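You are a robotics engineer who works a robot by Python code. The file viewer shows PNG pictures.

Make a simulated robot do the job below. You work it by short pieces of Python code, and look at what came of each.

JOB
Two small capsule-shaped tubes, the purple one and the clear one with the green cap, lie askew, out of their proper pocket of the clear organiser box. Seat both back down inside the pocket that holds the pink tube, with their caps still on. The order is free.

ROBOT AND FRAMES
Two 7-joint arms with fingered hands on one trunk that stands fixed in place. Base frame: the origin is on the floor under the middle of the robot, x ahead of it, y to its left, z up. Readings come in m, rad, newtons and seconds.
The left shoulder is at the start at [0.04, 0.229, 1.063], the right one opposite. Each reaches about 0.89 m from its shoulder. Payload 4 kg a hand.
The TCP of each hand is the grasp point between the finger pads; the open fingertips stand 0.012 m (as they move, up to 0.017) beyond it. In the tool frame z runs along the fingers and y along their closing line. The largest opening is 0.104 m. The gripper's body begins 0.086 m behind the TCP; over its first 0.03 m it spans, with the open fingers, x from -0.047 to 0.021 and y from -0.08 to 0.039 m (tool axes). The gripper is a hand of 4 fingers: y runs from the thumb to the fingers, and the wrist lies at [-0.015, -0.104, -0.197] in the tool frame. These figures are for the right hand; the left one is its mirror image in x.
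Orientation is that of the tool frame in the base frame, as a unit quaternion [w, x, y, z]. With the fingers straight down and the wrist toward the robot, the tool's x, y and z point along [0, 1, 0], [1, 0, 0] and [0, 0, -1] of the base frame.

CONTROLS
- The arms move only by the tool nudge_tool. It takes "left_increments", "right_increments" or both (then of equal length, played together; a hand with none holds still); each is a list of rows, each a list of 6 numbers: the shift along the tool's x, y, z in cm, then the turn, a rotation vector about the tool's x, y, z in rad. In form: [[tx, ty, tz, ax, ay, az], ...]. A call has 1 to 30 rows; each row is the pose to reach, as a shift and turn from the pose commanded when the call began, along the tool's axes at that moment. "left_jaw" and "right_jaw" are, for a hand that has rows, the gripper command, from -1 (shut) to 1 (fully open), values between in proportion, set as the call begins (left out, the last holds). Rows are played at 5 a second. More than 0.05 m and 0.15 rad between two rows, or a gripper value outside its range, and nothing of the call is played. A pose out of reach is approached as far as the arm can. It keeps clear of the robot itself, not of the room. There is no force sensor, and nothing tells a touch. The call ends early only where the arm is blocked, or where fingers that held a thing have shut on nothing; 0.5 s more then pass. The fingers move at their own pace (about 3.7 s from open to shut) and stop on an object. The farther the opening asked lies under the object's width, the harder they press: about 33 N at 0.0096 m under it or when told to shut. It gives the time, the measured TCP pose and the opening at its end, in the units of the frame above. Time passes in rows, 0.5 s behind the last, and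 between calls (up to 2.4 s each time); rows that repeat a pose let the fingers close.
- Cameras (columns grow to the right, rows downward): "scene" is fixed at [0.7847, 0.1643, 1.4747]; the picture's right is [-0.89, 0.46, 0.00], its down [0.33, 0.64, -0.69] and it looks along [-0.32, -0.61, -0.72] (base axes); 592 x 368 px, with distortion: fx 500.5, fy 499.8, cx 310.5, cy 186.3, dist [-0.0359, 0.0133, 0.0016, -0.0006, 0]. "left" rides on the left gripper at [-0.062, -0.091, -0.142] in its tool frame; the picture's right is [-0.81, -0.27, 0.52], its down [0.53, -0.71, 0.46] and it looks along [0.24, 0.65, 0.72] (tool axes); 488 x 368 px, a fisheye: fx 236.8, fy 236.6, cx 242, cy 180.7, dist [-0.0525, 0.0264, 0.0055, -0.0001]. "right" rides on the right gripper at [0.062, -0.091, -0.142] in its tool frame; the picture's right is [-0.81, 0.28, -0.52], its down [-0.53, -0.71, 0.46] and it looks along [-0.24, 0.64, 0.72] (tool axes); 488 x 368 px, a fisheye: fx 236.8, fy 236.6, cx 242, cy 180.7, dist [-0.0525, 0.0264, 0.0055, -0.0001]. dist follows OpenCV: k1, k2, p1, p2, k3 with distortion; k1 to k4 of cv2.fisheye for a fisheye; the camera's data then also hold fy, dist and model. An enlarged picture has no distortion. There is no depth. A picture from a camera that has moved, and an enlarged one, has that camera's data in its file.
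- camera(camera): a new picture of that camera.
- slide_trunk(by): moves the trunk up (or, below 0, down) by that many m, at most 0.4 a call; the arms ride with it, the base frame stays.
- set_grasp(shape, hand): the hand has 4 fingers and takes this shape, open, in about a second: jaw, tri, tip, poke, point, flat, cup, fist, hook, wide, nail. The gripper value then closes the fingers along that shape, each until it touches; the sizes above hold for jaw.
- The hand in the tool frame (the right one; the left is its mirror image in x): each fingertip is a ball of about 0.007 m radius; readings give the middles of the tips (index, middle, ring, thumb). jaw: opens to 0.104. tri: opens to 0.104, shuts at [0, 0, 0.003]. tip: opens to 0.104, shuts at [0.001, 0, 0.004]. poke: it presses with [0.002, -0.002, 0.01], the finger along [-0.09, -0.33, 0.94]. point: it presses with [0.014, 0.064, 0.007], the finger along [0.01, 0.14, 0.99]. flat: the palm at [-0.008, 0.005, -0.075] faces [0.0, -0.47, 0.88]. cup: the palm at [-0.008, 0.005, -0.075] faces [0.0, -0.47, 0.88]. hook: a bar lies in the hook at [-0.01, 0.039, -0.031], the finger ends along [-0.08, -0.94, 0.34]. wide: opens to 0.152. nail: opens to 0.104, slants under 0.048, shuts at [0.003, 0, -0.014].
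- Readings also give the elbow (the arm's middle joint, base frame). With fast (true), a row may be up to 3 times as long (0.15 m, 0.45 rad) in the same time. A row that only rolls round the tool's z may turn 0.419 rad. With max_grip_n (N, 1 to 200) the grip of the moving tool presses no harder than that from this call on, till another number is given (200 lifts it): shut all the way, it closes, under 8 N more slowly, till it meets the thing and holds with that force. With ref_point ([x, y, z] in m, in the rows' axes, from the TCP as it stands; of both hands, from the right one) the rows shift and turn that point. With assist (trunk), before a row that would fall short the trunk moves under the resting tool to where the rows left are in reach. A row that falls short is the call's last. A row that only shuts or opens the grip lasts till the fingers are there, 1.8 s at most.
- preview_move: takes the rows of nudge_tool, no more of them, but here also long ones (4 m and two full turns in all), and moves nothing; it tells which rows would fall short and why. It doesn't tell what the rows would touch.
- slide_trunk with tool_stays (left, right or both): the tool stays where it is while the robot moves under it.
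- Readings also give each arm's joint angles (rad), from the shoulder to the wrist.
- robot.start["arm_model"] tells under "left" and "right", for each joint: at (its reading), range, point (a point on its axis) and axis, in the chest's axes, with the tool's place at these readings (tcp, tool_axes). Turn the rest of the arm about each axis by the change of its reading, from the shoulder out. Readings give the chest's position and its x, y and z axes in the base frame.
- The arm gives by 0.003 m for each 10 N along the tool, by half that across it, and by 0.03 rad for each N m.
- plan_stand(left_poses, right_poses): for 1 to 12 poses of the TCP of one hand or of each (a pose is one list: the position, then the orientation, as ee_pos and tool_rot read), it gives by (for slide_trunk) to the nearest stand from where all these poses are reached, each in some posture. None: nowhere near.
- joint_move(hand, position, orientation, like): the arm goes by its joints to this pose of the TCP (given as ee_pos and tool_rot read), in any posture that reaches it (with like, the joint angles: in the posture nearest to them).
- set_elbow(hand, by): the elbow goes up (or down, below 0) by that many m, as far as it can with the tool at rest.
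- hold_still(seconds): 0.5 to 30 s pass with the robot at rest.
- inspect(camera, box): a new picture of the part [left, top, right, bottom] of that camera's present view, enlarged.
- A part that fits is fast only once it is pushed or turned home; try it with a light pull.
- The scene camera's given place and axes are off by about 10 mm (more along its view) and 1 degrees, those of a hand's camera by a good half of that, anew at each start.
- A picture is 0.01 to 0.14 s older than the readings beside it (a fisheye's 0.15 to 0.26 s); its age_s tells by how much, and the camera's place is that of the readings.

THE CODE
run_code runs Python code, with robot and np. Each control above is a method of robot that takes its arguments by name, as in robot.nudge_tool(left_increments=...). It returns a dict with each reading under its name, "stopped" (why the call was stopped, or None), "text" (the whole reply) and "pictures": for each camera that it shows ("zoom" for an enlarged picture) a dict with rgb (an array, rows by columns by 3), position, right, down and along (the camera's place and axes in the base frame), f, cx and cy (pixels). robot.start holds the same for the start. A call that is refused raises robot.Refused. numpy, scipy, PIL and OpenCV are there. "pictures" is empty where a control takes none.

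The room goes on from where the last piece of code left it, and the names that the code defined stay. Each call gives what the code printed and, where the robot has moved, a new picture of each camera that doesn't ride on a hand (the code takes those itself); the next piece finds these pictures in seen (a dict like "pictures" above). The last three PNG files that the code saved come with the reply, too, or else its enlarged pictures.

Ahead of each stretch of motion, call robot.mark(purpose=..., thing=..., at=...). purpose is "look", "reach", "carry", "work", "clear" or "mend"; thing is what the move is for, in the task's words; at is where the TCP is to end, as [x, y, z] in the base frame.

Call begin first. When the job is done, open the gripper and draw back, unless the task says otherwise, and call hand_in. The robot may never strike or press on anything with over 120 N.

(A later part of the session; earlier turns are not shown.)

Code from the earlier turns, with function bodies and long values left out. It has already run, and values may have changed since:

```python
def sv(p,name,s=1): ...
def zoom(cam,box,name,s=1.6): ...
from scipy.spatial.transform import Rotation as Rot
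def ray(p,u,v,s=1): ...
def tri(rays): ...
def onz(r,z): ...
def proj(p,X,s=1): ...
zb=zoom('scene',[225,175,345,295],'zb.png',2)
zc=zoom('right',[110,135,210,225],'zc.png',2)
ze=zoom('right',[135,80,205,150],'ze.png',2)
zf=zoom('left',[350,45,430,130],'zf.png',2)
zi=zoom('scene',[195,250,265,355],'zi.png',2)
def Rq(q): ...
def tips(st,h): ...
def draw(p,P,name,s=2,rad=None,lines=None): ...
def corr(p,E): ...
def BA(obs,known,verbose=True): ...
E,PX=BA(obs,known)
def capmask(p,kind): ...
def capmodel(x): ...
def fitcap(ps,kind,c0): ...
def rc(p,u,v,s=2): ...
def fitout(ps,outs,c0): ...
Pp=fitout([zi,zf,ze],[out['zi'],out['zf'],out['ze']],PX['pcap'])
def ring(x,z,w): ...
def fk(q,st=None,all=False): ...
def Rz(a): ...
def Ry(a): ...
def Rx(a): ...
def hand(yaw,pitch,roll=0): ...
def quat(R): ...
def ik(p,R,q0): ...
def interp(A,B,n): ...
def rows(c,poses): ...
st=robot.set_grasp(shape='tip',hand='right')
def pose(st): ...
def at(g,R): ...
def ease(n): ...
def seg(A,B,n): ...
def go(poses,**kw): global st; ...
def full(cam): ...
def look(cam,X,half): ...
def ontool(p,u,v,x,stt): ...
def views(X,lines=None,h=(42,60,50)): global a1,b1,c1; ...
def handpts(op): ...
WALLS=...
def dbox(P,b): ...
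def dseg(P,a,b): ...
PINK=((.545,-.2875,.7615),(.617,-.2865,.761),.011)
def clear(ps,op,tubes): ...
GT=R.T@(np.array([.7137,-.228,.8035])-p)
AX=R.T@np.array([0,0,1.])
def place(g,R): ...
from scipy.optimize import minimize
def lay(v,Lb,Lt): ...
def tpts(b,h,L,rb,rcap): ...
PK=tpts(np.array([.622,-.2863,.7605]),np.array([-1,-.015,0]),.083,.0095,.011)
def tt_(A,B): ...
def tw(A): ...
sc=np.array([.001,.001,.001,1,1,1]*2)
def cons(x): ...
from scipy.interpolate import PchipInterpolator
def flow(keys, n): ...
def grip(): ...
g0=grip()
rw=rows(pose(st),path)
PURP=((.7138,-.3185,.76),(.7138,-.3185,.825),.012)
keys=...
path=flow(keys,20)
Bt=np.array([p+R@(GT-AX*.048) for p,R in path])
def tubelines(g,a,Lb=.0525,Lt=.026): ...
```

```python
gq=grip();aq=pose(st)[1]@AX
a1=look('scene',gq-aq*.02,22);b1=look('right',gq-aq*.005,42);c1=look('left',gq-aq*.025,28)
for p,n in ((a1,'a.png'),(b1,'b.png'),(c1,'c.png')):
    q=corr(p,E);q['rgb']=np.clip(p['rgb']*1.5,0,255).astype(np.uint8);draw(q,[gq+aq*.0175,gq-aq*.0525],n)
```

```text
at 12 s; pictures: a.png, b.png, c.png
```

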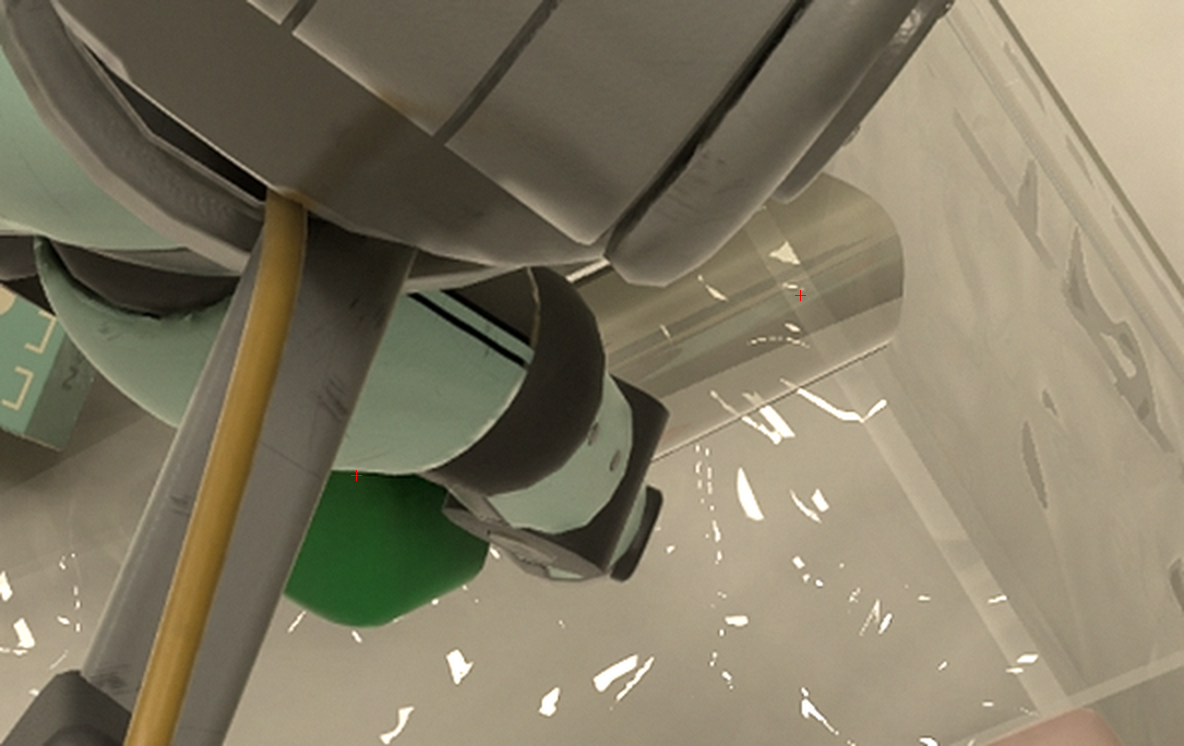

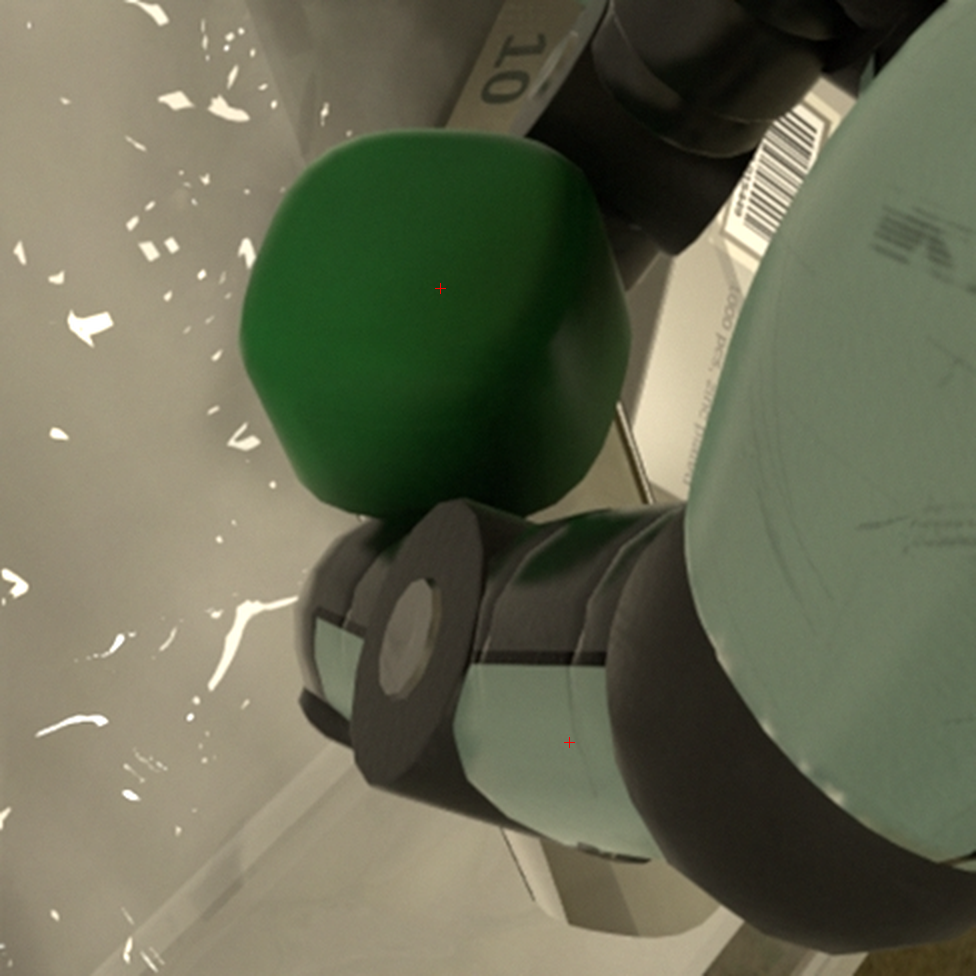

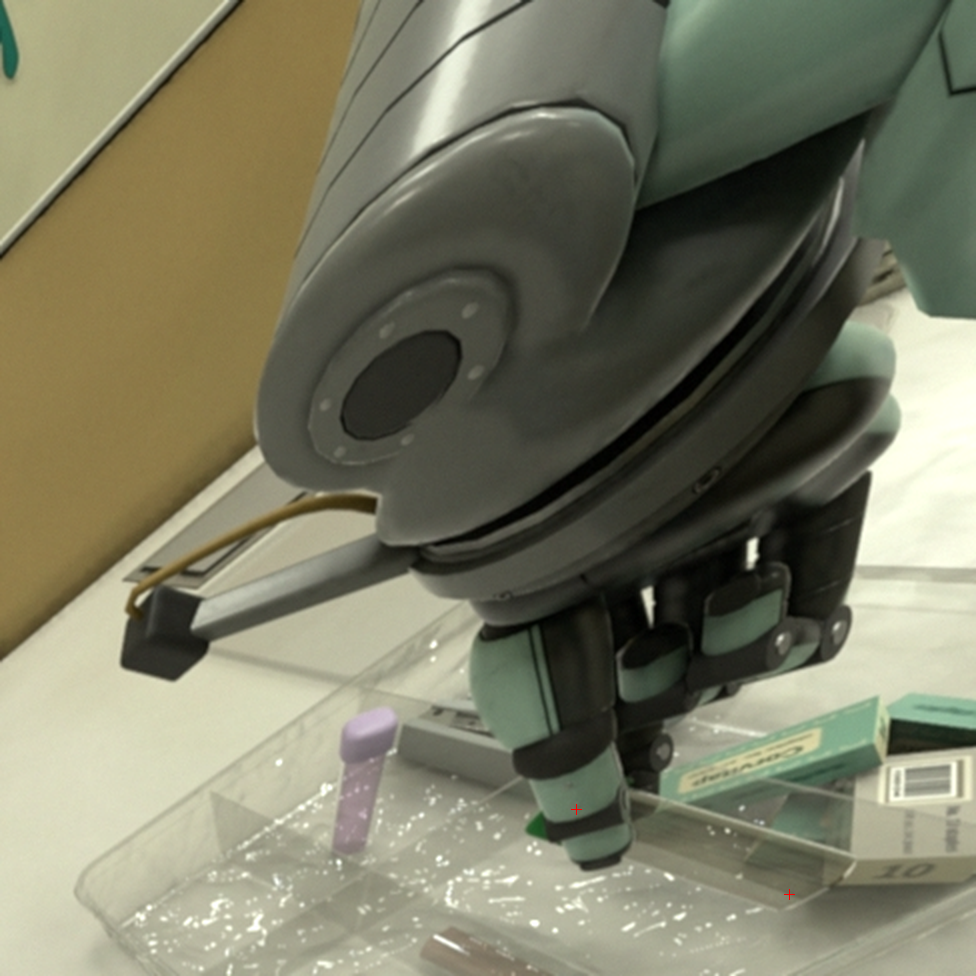

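```python
B_=tri([rc(a1,850,262),rc(b1,622,860),rc(c1,815,880)]);C_=tri([rc(a1,385,515),rc(b1,436,326)])
print(B_,C_,np.linalg.norm(B_[0]-C_[0]))
a=(C_[0]-B_[0]);a/=np.linalg.norm(a);print('incl',np.degrees(np.arcsin(a[2])),'yaw',np.degrees(np.arctan2(a[1],a[0])),'grip on axis',B_[0]+a*((gq-B_[0])@a),(gq-B_[0])@a,gq)
b2=look('right',np.array([.595,-.31,.77]),85)
q=corr(b2,E);q['rgb']=np.clip(b2['rgb']*1.5,0,255).astype(np.uint8)
POCK=[[[.538,-.275,.751],[.654,-.275,.751],[.654,-.37,.751],[.538,-.37,.751],[.538,-.275,.751]],[[.529,-.2745,.8005],[.6545,-.2745,.8005],[.6545,-.3705,.8005],[.529,-.3705,.8005]]]
draw(q,[PINK[0],PINK[1]],'b.png',lines=POCK)
```

```text
(array([ 0.5498, -0.3312,  0.806 ]), [0.8, 1.9, 2.1]) (array([ 0.6142, -0.305 ,  0.832 ]), [1.2, 1.2]) 0.07420154070728595
incl 20.560472025721715 yaw 22.142766367508678 grip on axis [ 0.5918 -0.3141  0.823 ] 0.048386081278662764 [ 0.5973 -0.321   0.8163]
at 12 s; pictures: b.png
```

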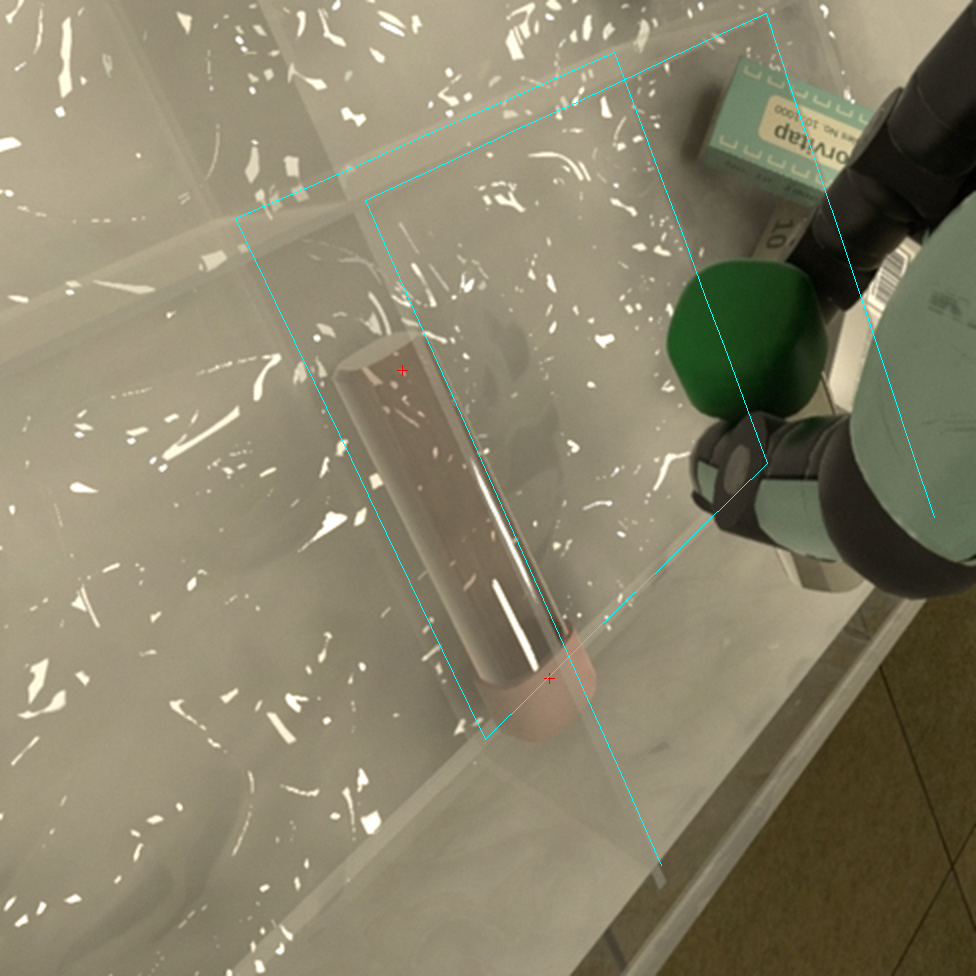

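```python
def ony(p,u,v,y):
    o,d=rc(p,u,v);P,R=pose(st);o=R.T@(o-P);d=R.T@d
    t=o+d*(y-o[1])/d[1];return t,P+R@t
for y in (-.002,-.004,-.006):
    print(y)
    for n,(p,u,v) in {'cap r':(b1,436,326),'cap s':(a1,385,515),'bot r':(b1,622,860),'bot s':(a1,850,262),'bot l':(c1,815,880)}.items(): print('  ',n,*ony(p,u,v,y))
print('expected',GT+AX*.0175,GT-AX*.0525)
print(tips(st,'right'))
print('x1top',tri([rc(b2,352,203),rc(zi,796,243),rc(zf,579,672),rc(ze,331,710)]))
print('pink end',tri([rc(b2,379,351),rc(zb,532,682),rc(zc,400,255)]))
print('pcap left',proj(corr(c1,E),PX['pcap'],2))
```

```text
-0.002
   cap r [ 0.0096 -0.002  -0.0042] [ 0.6096 -0.3143  0.8232]
   cap s [ 0.0122 -0.002  -0.0005] [ 0.6101 -0.3132  0.8187]
   bot r [-0.0502 -0.002   0.0589] [ 0.5352 -0.3436  0.789 ]
   bot s [-0.0412 -0.002   0.0486] [ 0.5467 -0.3392  0.7949]
   bot l [-0.04   -0.002   0.0407] [ 0.551  -0.3384  0.8016]
-0.004
   cap r [ 0.0109 -0.004  -0.0074] [ 0.6111 -0.3118  0.8259]
   cap s [ 0.0127 -0.004  -0.0035] [ 0.6109 -0.3111  0.8216]
   bot r [-0.0476 -0.004   0.0543] [ 0.5384 -0.3405  0.7925]
   bot s [-0.0405 -0.004   0.0454] [ 0.5478 -0.337   0.7979]
   bot l [-0.0403 -0.004   0.0394] [ 0.5505 -0.3367  0.8033]
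-0.006
   cap r [ 0.0121 -0.006  -0.0106] [ 0.6126 -0.3094  0.8287]
   cap s [ 0.0131 -0.006  -0.0065] [ 0.6117 -0.309   0.8245]
   bot r [-0.0449 -0.006   0.0497] [ 0.5416 -0.3374  0.796 ]
   bot s [-0.0398 -0.006   0.0421] [ 0.5489 -0.3348  0.8009]
   bot l [-0.0406 -0.006   0.038 ] [ 0.55   -0.335   0.8049]
expected [ 0.0109 -0.0002 -0.0058] [-0.0353  0.      0.0469]
[[ 0.6045 -0.3299  0.8174]
 [ 0.6173 -0.321   0.8798]
 [ 0.6072 -0.3264  0.8922]
 [ 0.5932 -0.3049  0.8228]]
x1top (array([ 0.6549, -0.274 ,  0.7994]), [0.8, 0.4, 0.1, 0.6])
pink end (array([ 0.6227, -0.2856,  0.7608]), [1.5, 0.4, 1.3])
pcap left [[366.7618 737.9361]]
at 12 s; pictures: none, as the robot has not moved
```

```python
g0=grip()
keys=[(0,g0,(26,113,10)),(4,[.597,-.3245,.782],(26,115,9.5)),(6,[.597,-.3245,.773],(26,116,9)),(8,[.5975,-.3243,.768],(26,116,9))]
path=flow(keys,8)
print(clear(path[-1],.023,[PINK]))
pv=robot.preview_move(right_increments=rows(pose(st),path))['text'];print(pv)
assert 'every row' in pv
go(path);print(grip())
def bviews(X,h=(30,70,40),lines=None,P=None):
    global a1,b1,c1
    a1=look('scene',X,h[0]);b1=look('right',X,h[1]);c1=robot.inspect(camera='left',box=[415,85,475,170])['pictures']['zoom'];c1['cam']=1
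    for p,n in ((a1,'a.png'),(b1,'b.png'),(c1,'c.png')):
        q=corr(p,E);q['rgb']=np.clip(p['rgb']*1.45,0,255).astype(np.uint8);draw(q,P,n,lines=lines)
bviews(np.array([.595,-.32,.765]),h=(36,70,40))
```

```text
[ 6.1897  4.8631  4.5246 46.1699  3.3983]
every row is in reach
right fingertips at the last pose, as now bent (base frame): [[0.605, -0.332, 0.768], [0.62, -0.321, 0.83], [0.609, -0.326, 0.843], [0.593, -0.307, 0.774]]
t 14.0 stopped None pos [ 0.6011 -0.3223  0.7741] err mm [-0.355   1.3277 -0.1383] rot err [0.0052 0.002  0.006 ] w 0.0123
q [1.443, 0.545, -1.59, 1.157, 1.045, -1.885, 1.499] elbow [0.3462, -0.3808, 1.0234] tips [[0.0006, 0.0107, 0.0036], [-0.0092, -0.0024, -0.0586], [-0.0246, -0.004, -0.0654], [0.0009, -0.0173, 0.0027]] chest [0.0154, -0.0014, 1.0617]
[ 0.5971 -0.323   0.7679]
at 14 s; pictures: scene, a.png, b.png, c.png
```

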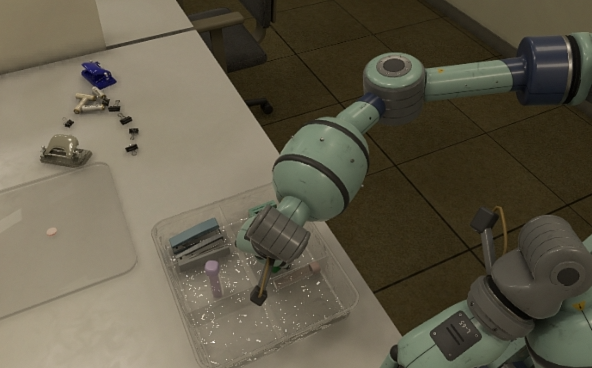

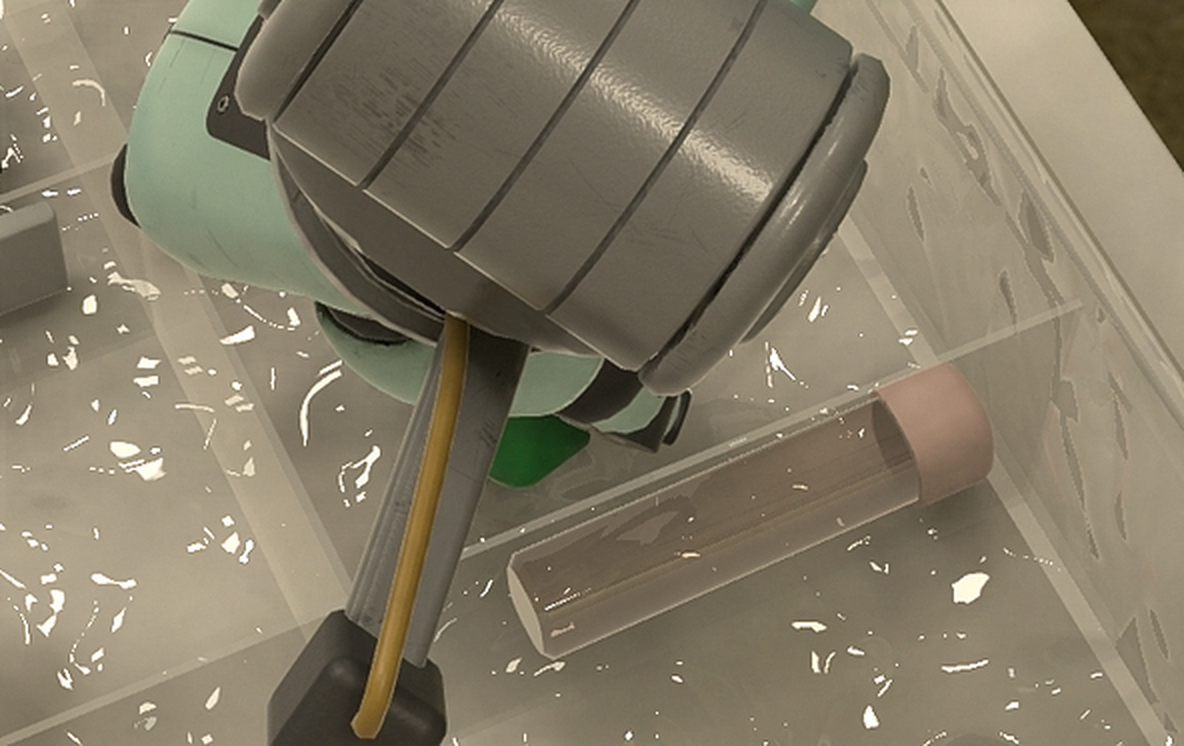

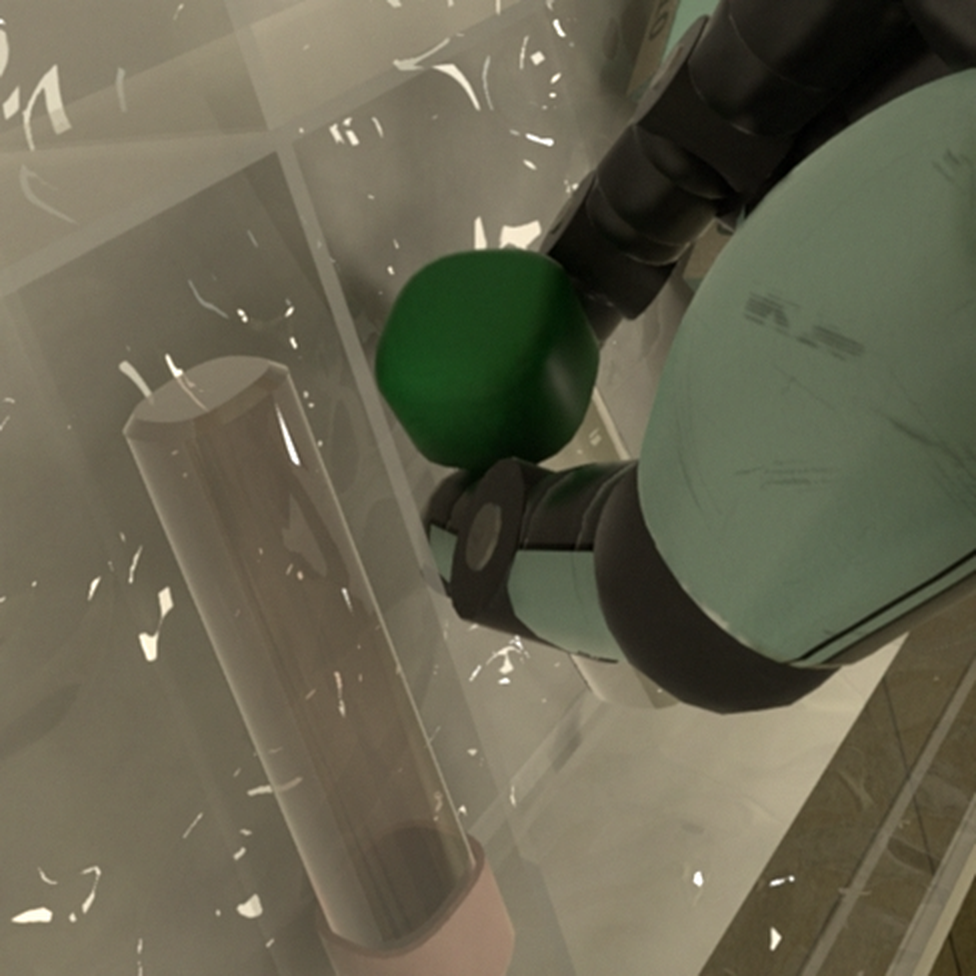

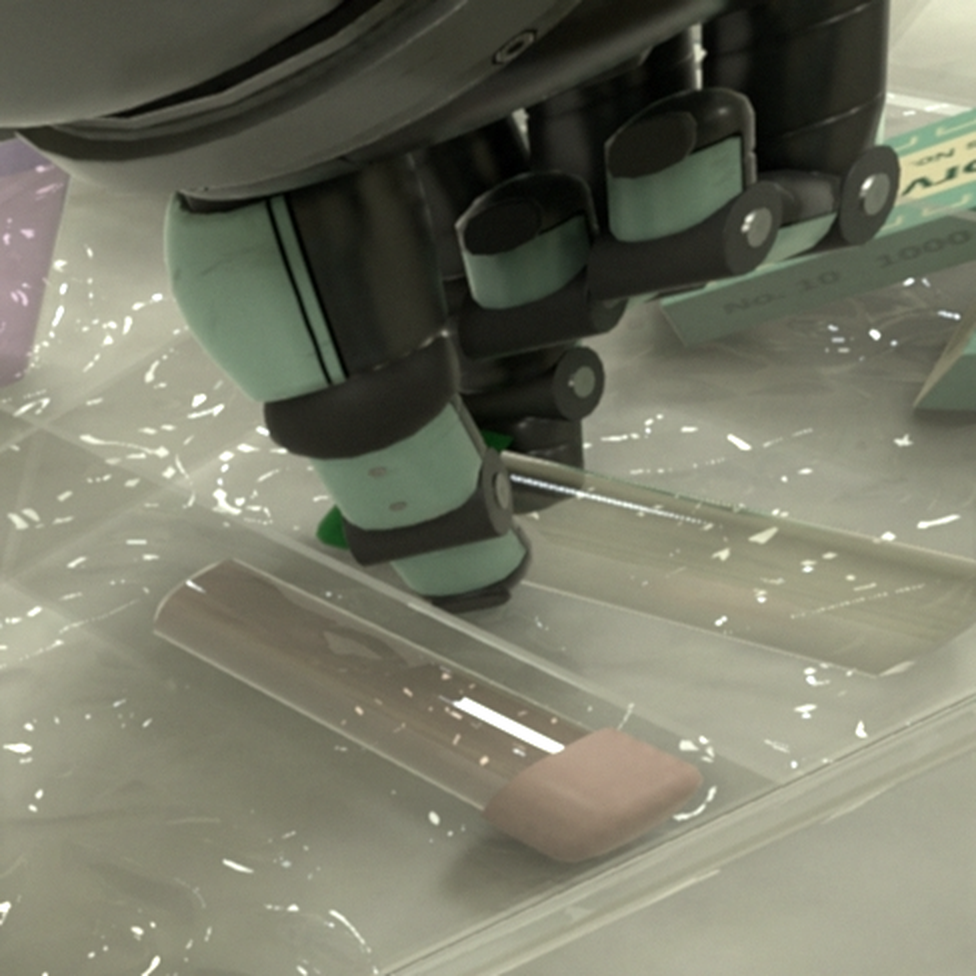

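```python
p,R=pose(st)
robot.mark(purpose='clear',thing='clear tube with the green cap',at=[0.603,-0.321,0.85])
go([(p+[0,-.001,-.002],R)]*2,right_jaw=-0.54)
bviews(np.array([.595,-.32,.765]),h=(36,70,40))
```

```text
t 14.8 stopped None pos [ 0.6032 -0.3221  0.7731] err mm [2.1 1.2 1. ] rot err [0. 0. 0.] w 0.0143
q [1.442, 0.543, -1.592, 1.15, 1.044, -1.881, 1.497] elbow [0.3489, -0.3803, 1.0231] tips [[0.0018, 0.0141, 0.0056], [-0.0092, -0.0024, -0.0586], [-0.0246, -0.004, -0.0654], [0.001, -0.0201, 0.003]] chest [0.0154, -0.0013, 1.0617]
at 15 s; pictures: scene, a.png, b.png, c.png
```

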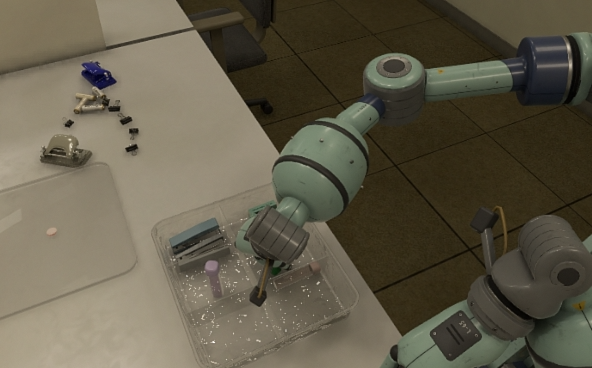

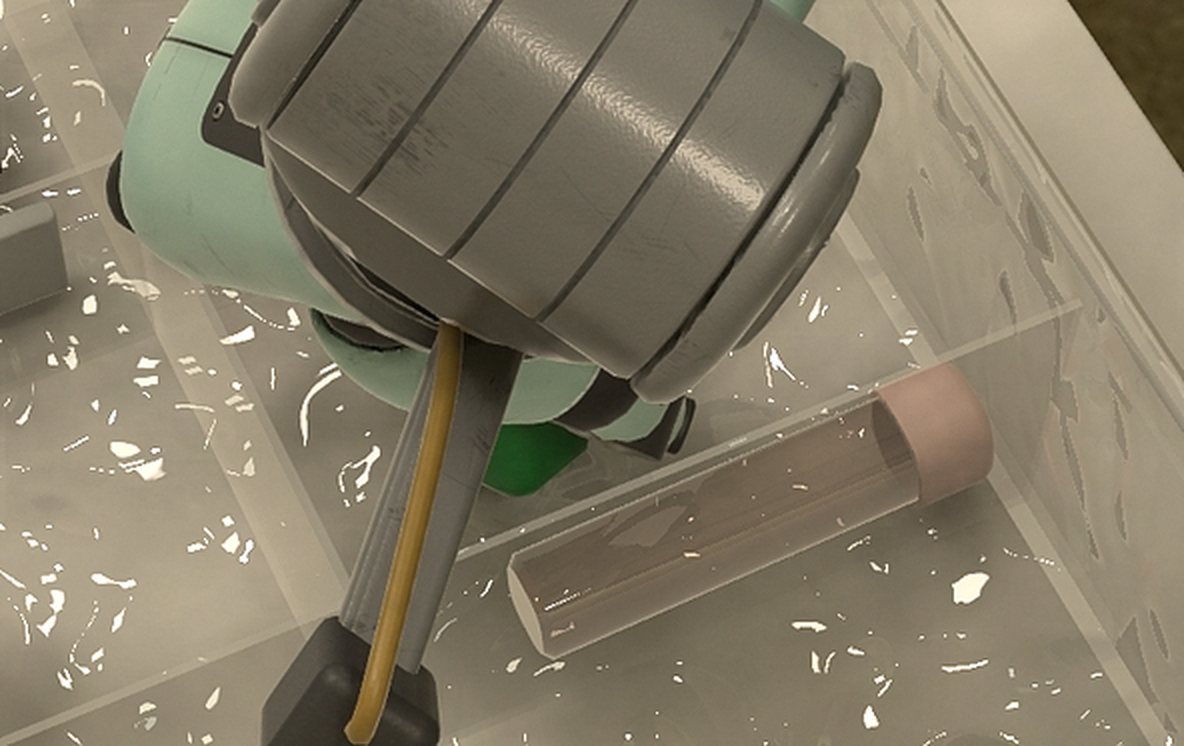

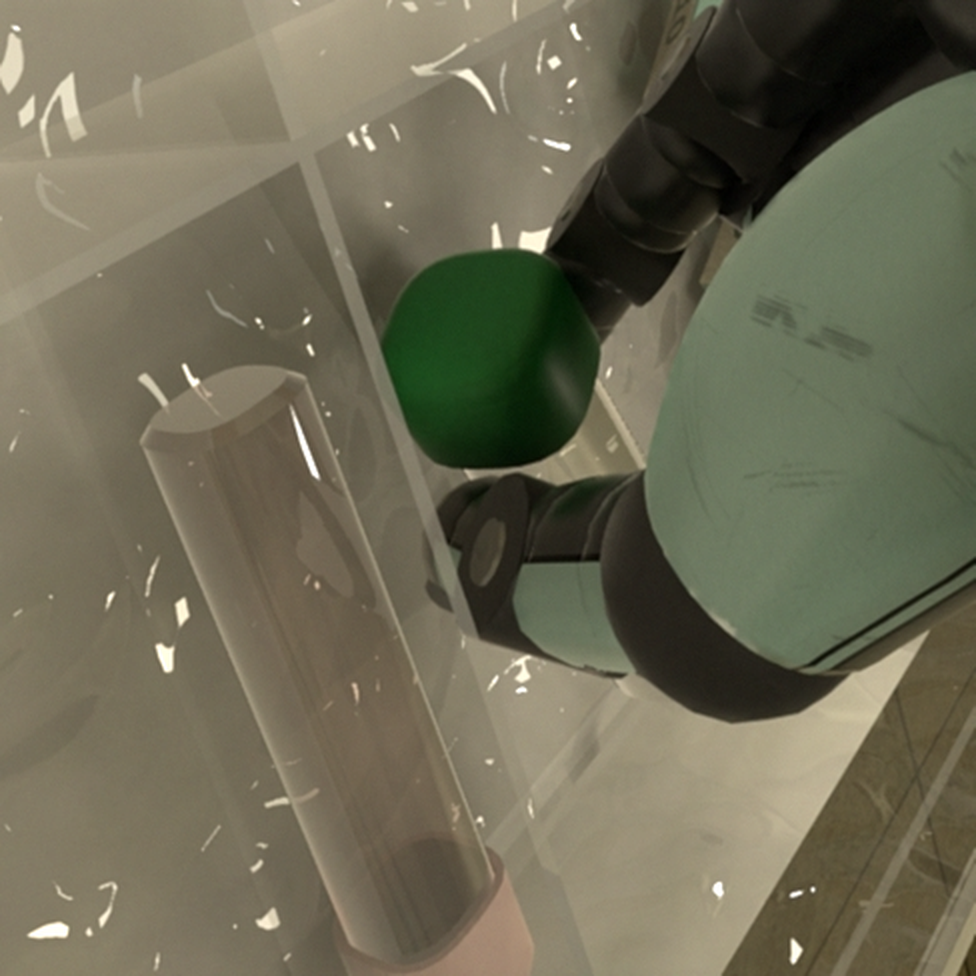

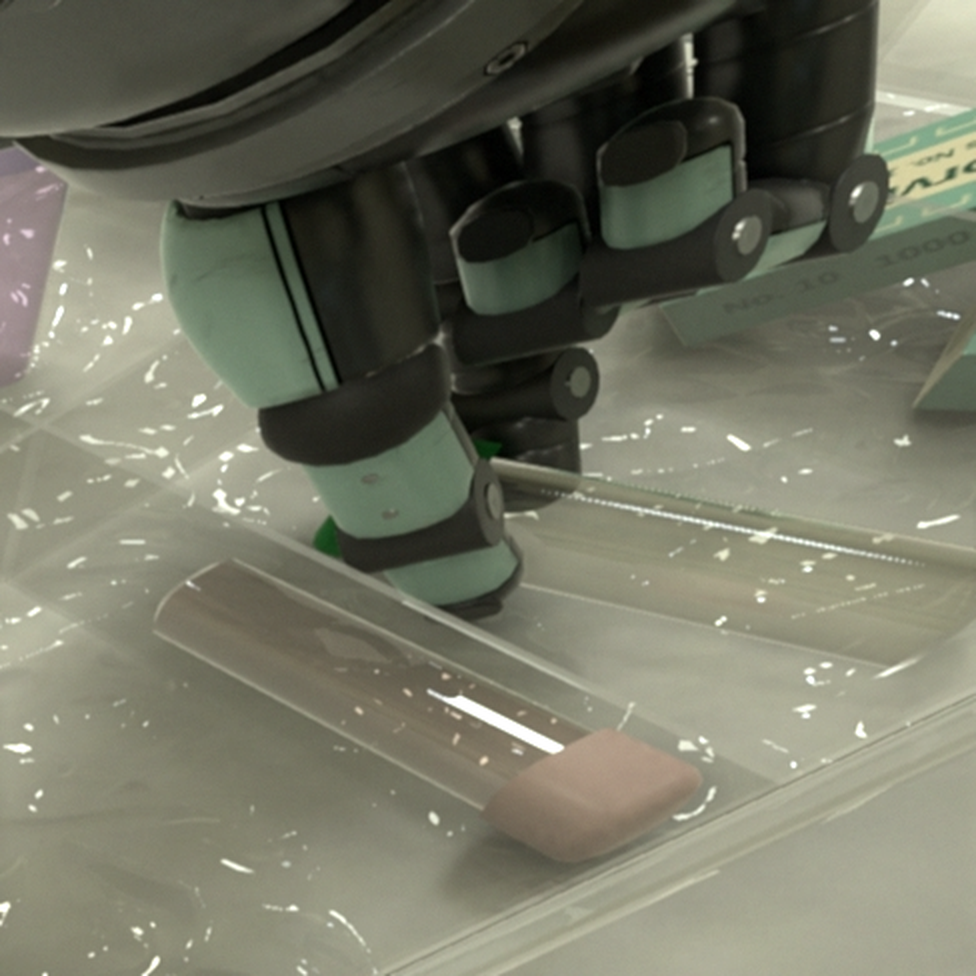

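```python
go([pose(st)],right_jaw=-0.54)
bviews(np.array([.595,-.32,.765]),h=(36,70,40))
```

```text
t 15.5 stopped None pos [ 0.6031 -0.3221  0.7733] err mm [-0.1  0.   0.2] rot err [0. 0. 0.] w 0.0235
q [1.442, 0.543, -1.592, 1.152, 1.044, -1.881, 1.497] elbow [0.3489, -0.3803, 1.0231] tips [[0.0004, 0.0196, 0.0041], [-0.0093, -0.0054, -0.0507], [-0.0255, -0.0074, -0.0563], [0.0011, -0.0212, 0.0025]] chest [0.0154, -0.0013, 1.0617]
at 16 s; pictures: scene, a.png, b.png, c.png
```

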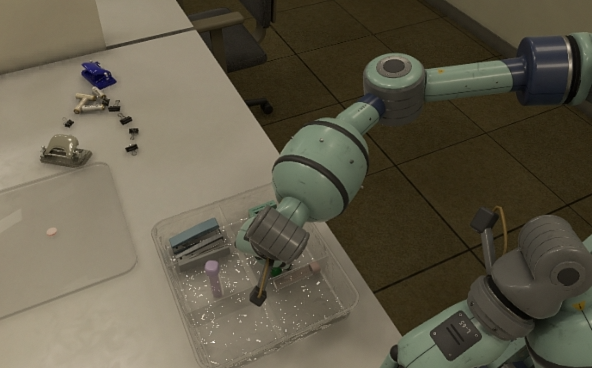

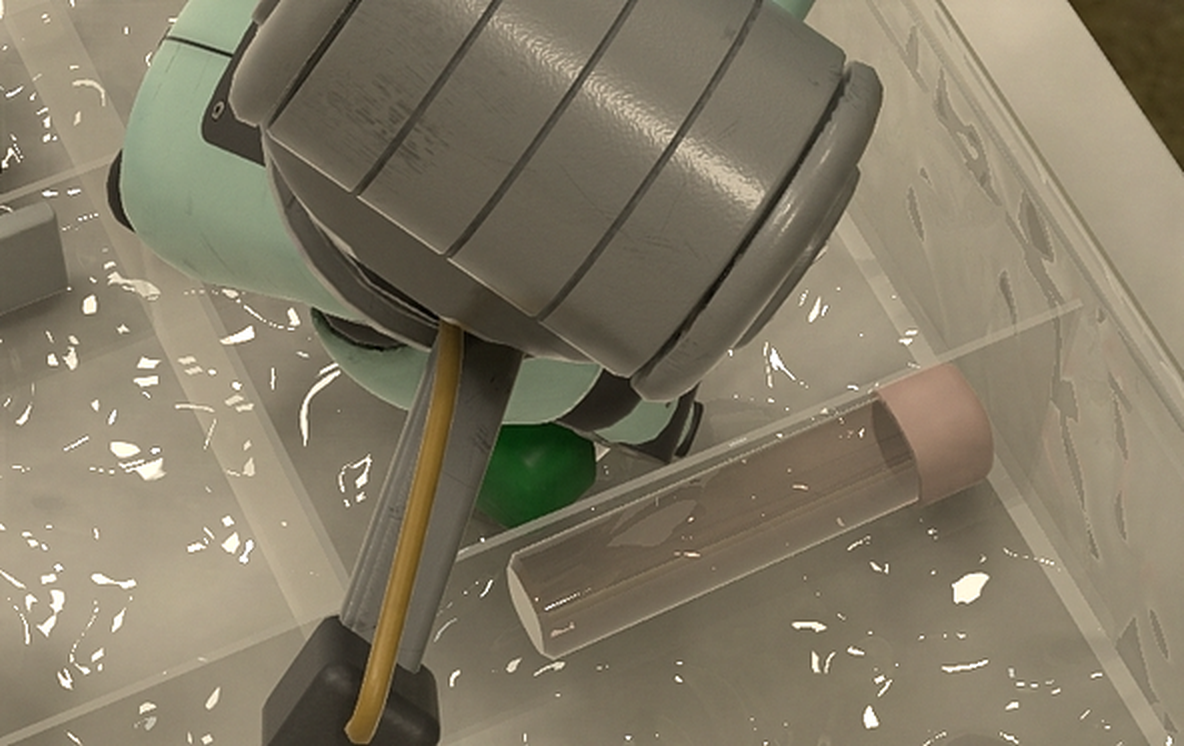

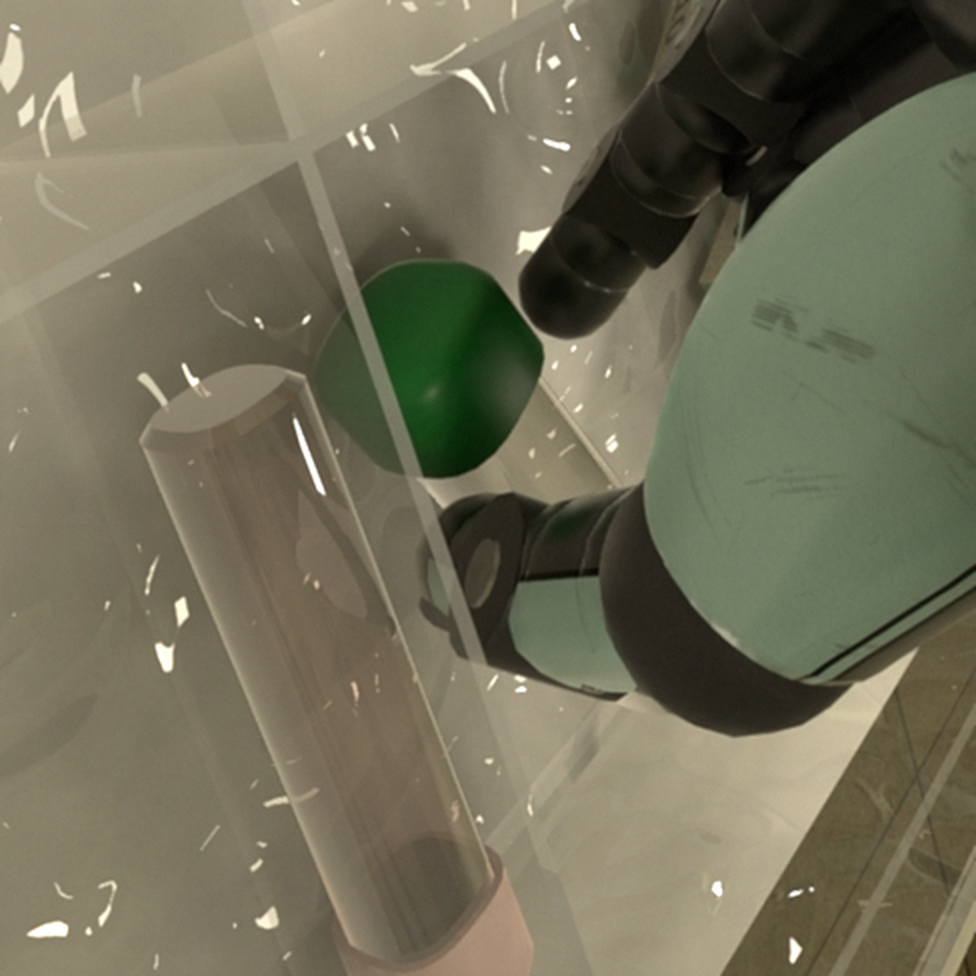

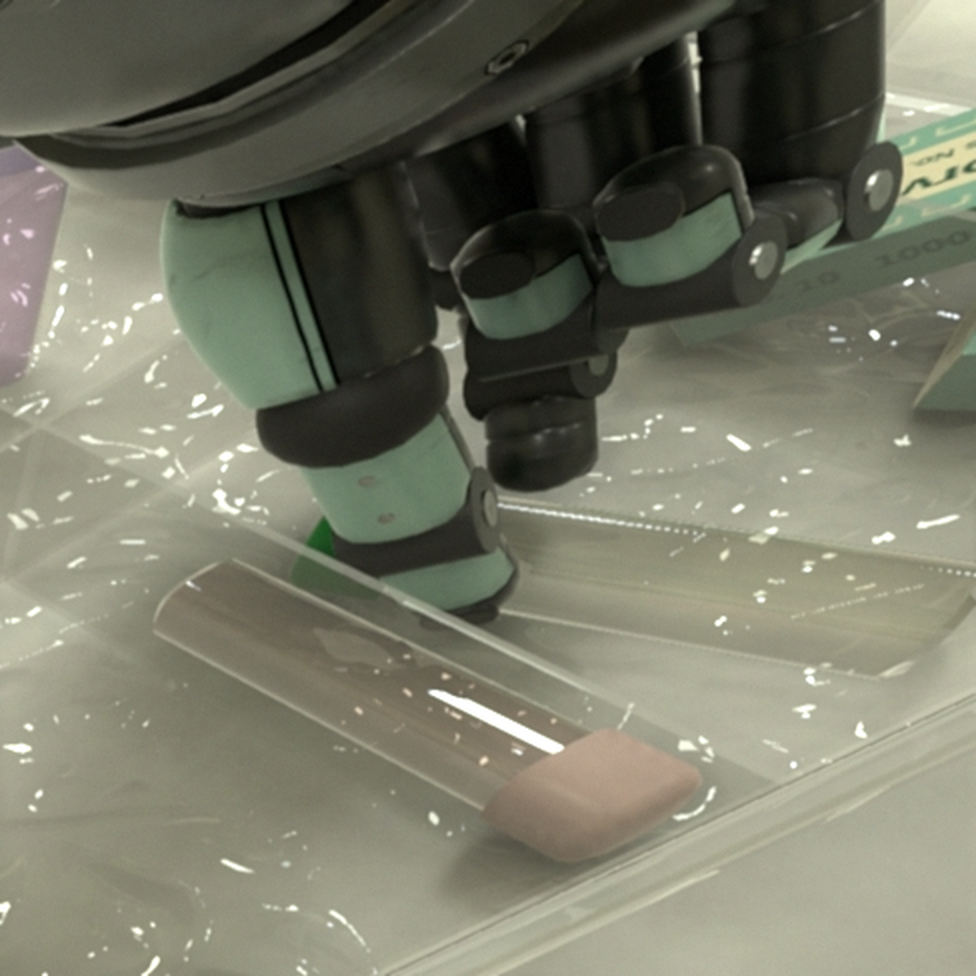

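```python
g0=grip()
gp=np.array([.7138,-.3185,.8058])
prep=gp-0.034*Rz(60)[:,0]+[0,0,.046]
keys=[(0,g0,(26,116,9)),(1,g0+[-.0005,0,.006],(26,116,9)),(4,g0+[-.001,0,.05],(26,114,9)),(7,[.612,-.327,.848],(33,100,7)),(15,prep+[-.006,0,.006],(58,52,.5)),(17,prep,(60,47,0))]
path=flow(keys,17)
print(max(Rot.from_matrix(a[1].T@b[1]).magnitude() for a,b in zip(path[:-1],path[1:])))
print(np.min([clear(ps,.026,[PINK,PURP]) for ps in path],0))
pv=robot.preview_move(right_increments=rows(pose(st),path))['text'];print(pv)
assert 'every row' in pv
assert max(Rot.from_matrix(a[1].T@b[1]).magnitude() for a,b in zip(path[:-1],path[1:]))<.149
go(path[:4])
robot.mark(purpose='reach',thing='purple tube',at=[float(v) for v in place(gp,hand(60,47))[0]])
go(path[4:],right_jaw=-0.25)
views(gp+[0,0,.01],lines=[ring(Pp,.751,.018),ring(Pp,Pp[2],Pp[4])])
a2=robot.inspect(camera='scene',box=[235,225,335,300])['pictures']['zoom'];a2['cam']=0
q=corr(a2,E);q['rgb']=np.clip(a2['rgb']*1.45,0,255).astype(np.uint8);draw(q,None,'c.png',lines=POCK)
```

```text
0.1349443046871261
[ 5.5467  6.5744  4.6947 46.2128  4.2484 28.0392]
every row is in reach
right fingertips at the last pose, as now bent (base frame): [[0.71, -0.36, 0.853], [0.667, -0.386, 0.888], [0.658, -0.399, 0.881], [0.676, -0.34, 0.855]]
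t 17.0 stopped None pos [ 0.5987 -0.3239  0.8212] err mm [-3.1994 -1.6922 -2.2334] rot err [ 0.0007  0.0017 -0.0029] w 0.0235
q [1.532, 0.586, -1.6, 1.232, 1.1, -1.934, 1.525] elbow [0.3452, -0.3963, 1.0474] tips [[0.0004, 0.0196, 0.0041], [-0.0079, -0.0038, -0.0475], [-0.0245, -0.0074, -0.0559], [0.001, -0.0199, 0.0028]] chest [0.0156, -0.0014, 1.0617]
t 20.7 stopped None pos [ 0.6948 -0.3492  0.8586] err mm [0.1478 2.7445 0.9348] rot err [-0.0042 -0.0001  0.0033] w 0.0361
q [1.279, 1.098, -1.339, 1.52, 1.157, -0.606, 1.342] elbow [0.218, -0.5219, 1.0143] tips [[0.0, 0.0267, 0.0038], [-0.0083, -0.0046, -0.0461], [-0.0245, -0.0074, -0.0559], [0.0003, -0.0268, 0.003]] chest [0.0152, -0.0013, 1.0613]
at 21 s; pictures: scene, a.png, b.png, c.png
```

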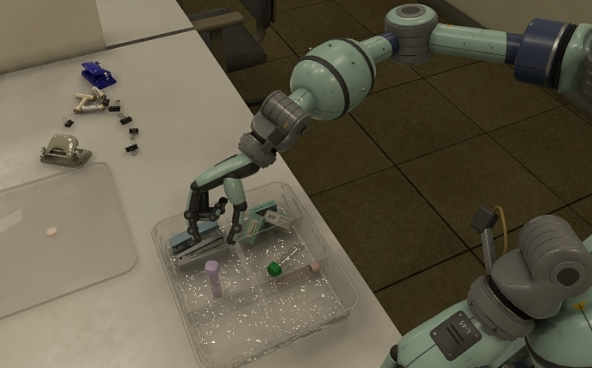

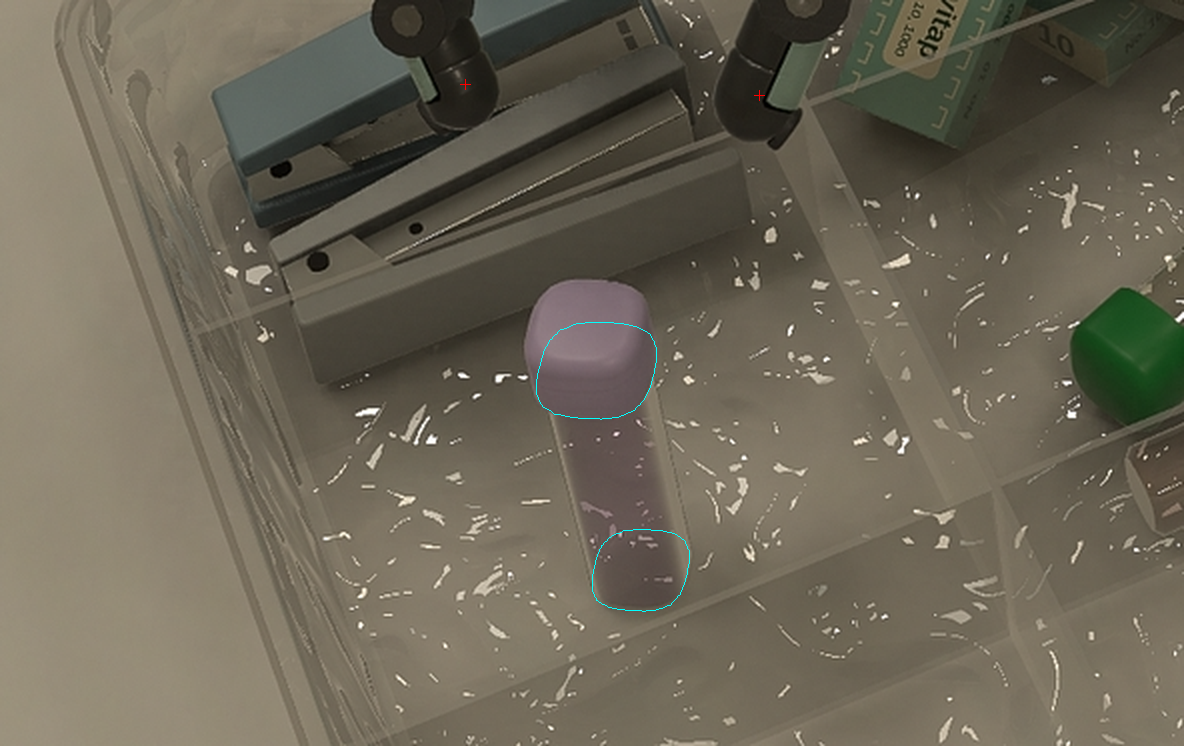

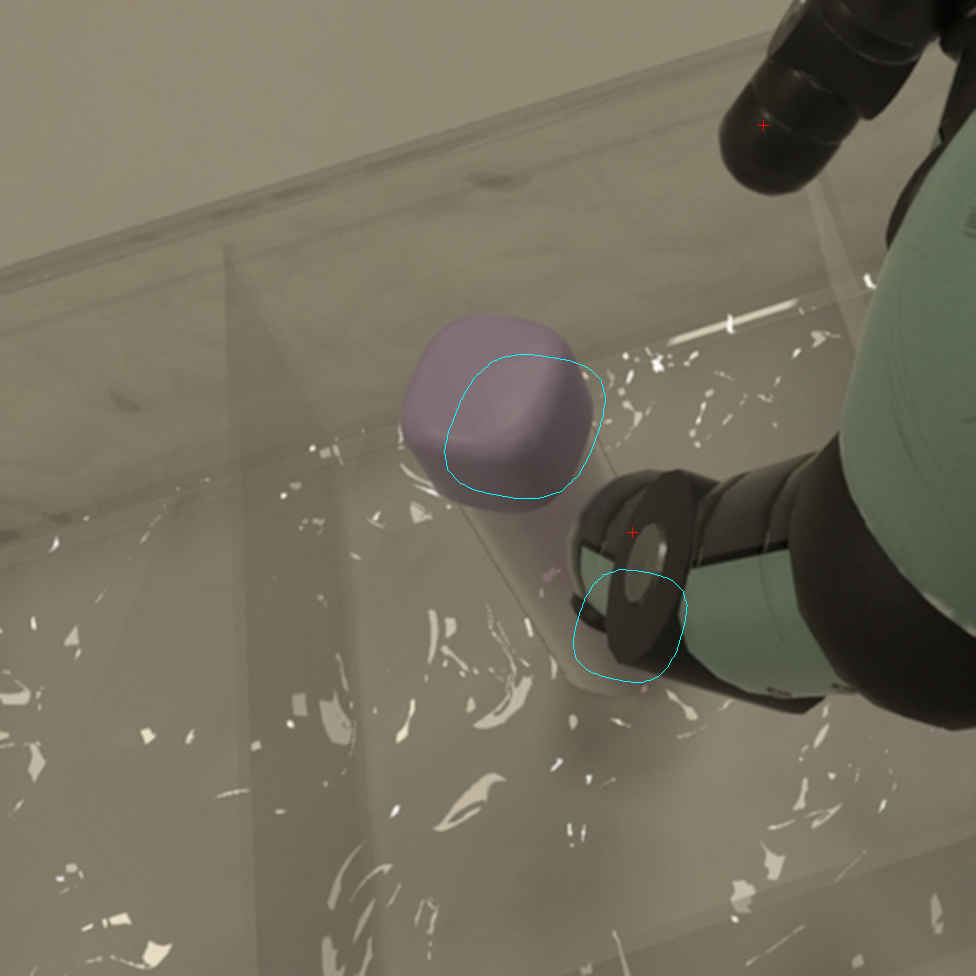

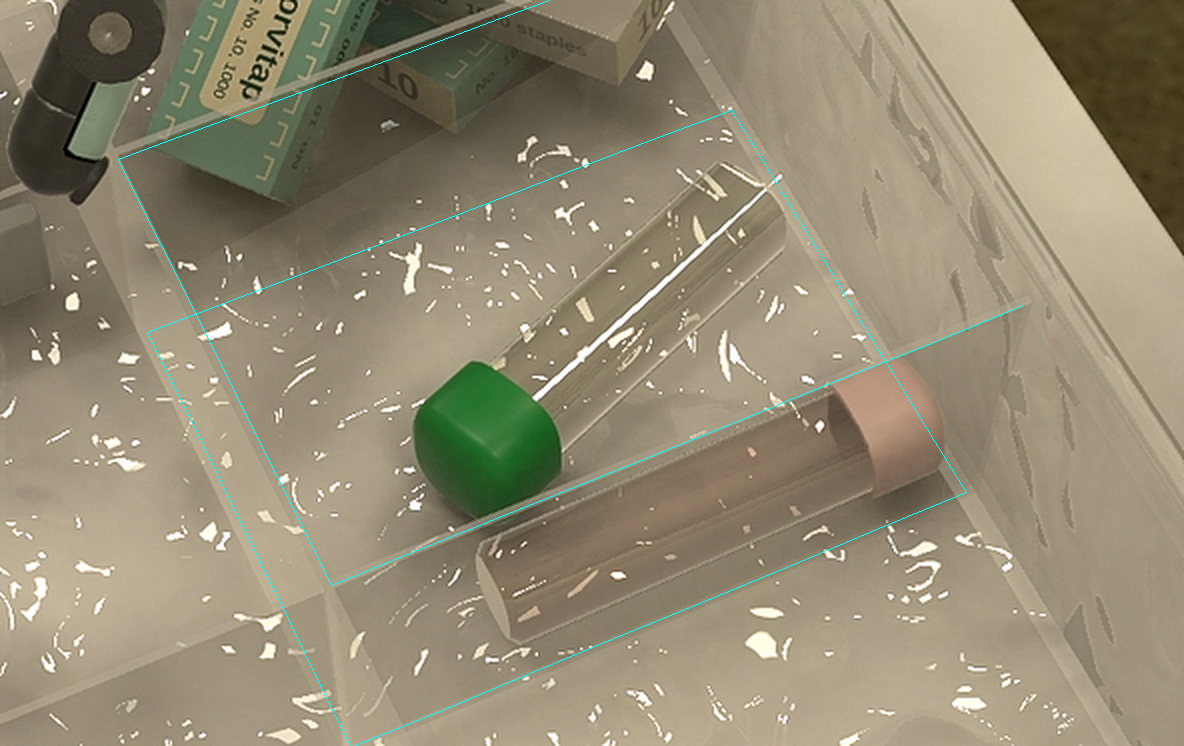

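```python
Ac=onz(rc(a2,488,441),.762);Ab=onz(rc(a2,754,206),.7605);hA=(Ac-Ab)/np.linalg.norm(Ac-Ab)
print('green cap',Ac,'foot',Ab,np.linalg.norm(Ac-Ab),np.degrees(np.arctan2(hA[1],hA[0])))
ti=tri([rc(a1,459,90),rc(b1,773,141)]);tt=tri([rc(a1,756,101),rc(b1,632,542)]);cc=tri([rc(a1,590,349),rc(b1,497,414)])
print(ti,tt,cc,(ti[0]+tt[0])/2,grip())
tgt=place(gp+[-.0005,.0008,0],hand(60,47))
print(clear(tgt,.04,[]))
go(seg(pose(st),tgt,6));print(grip())
views(gp+[0,0,.005],h=(36,55,45))
```

```text
green cap [ 0.6114 -0.3143  0.762 ] foot [ 0.5471 -0.3412  0.7605] 0.06961620860893229 22.676491108086427
(array([ 0.7199, -0.3614,  0.8524]), [0.7, 0.7]) (array([ 0.673 , -0.3338,  0.8549]), [0.5, 0.5]) (array([ 0.7133, -0.317 ,  0.8242]), [1.3, 1.3]) [ 0.6965 -0.3476  0.8536] [ 0.6969 -0.3452  0.8527]
[ 21.2132   6.7777  18.9251 118.4232]
t 22.2 stopped None pos [ 0.7134 -0.3225  0.811 ] err mm [ 2.2478 -0.8004 -0.6652] rot err [ 0.005  -0.0004 -0.0016] w 0.0361
q [1.199, 0.997, -1.333, 1.447, 1.023, -0.548, 1.442] elbow [0.2391, -0.5014, 0.9911] tips [[0.0, 0.0267, 0.0038], [-0.0083, -0.0046, -0.0461], [-0.0245, -0.0074, -0.0559], [0.0003, -0.0268, 0.003]] chest [0.0154, -0.0014, 1.0613]
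[ 0.7156 -0.3185  0.8052]
at 22 s; pictures: scene, a.png, b.png, c.png
```

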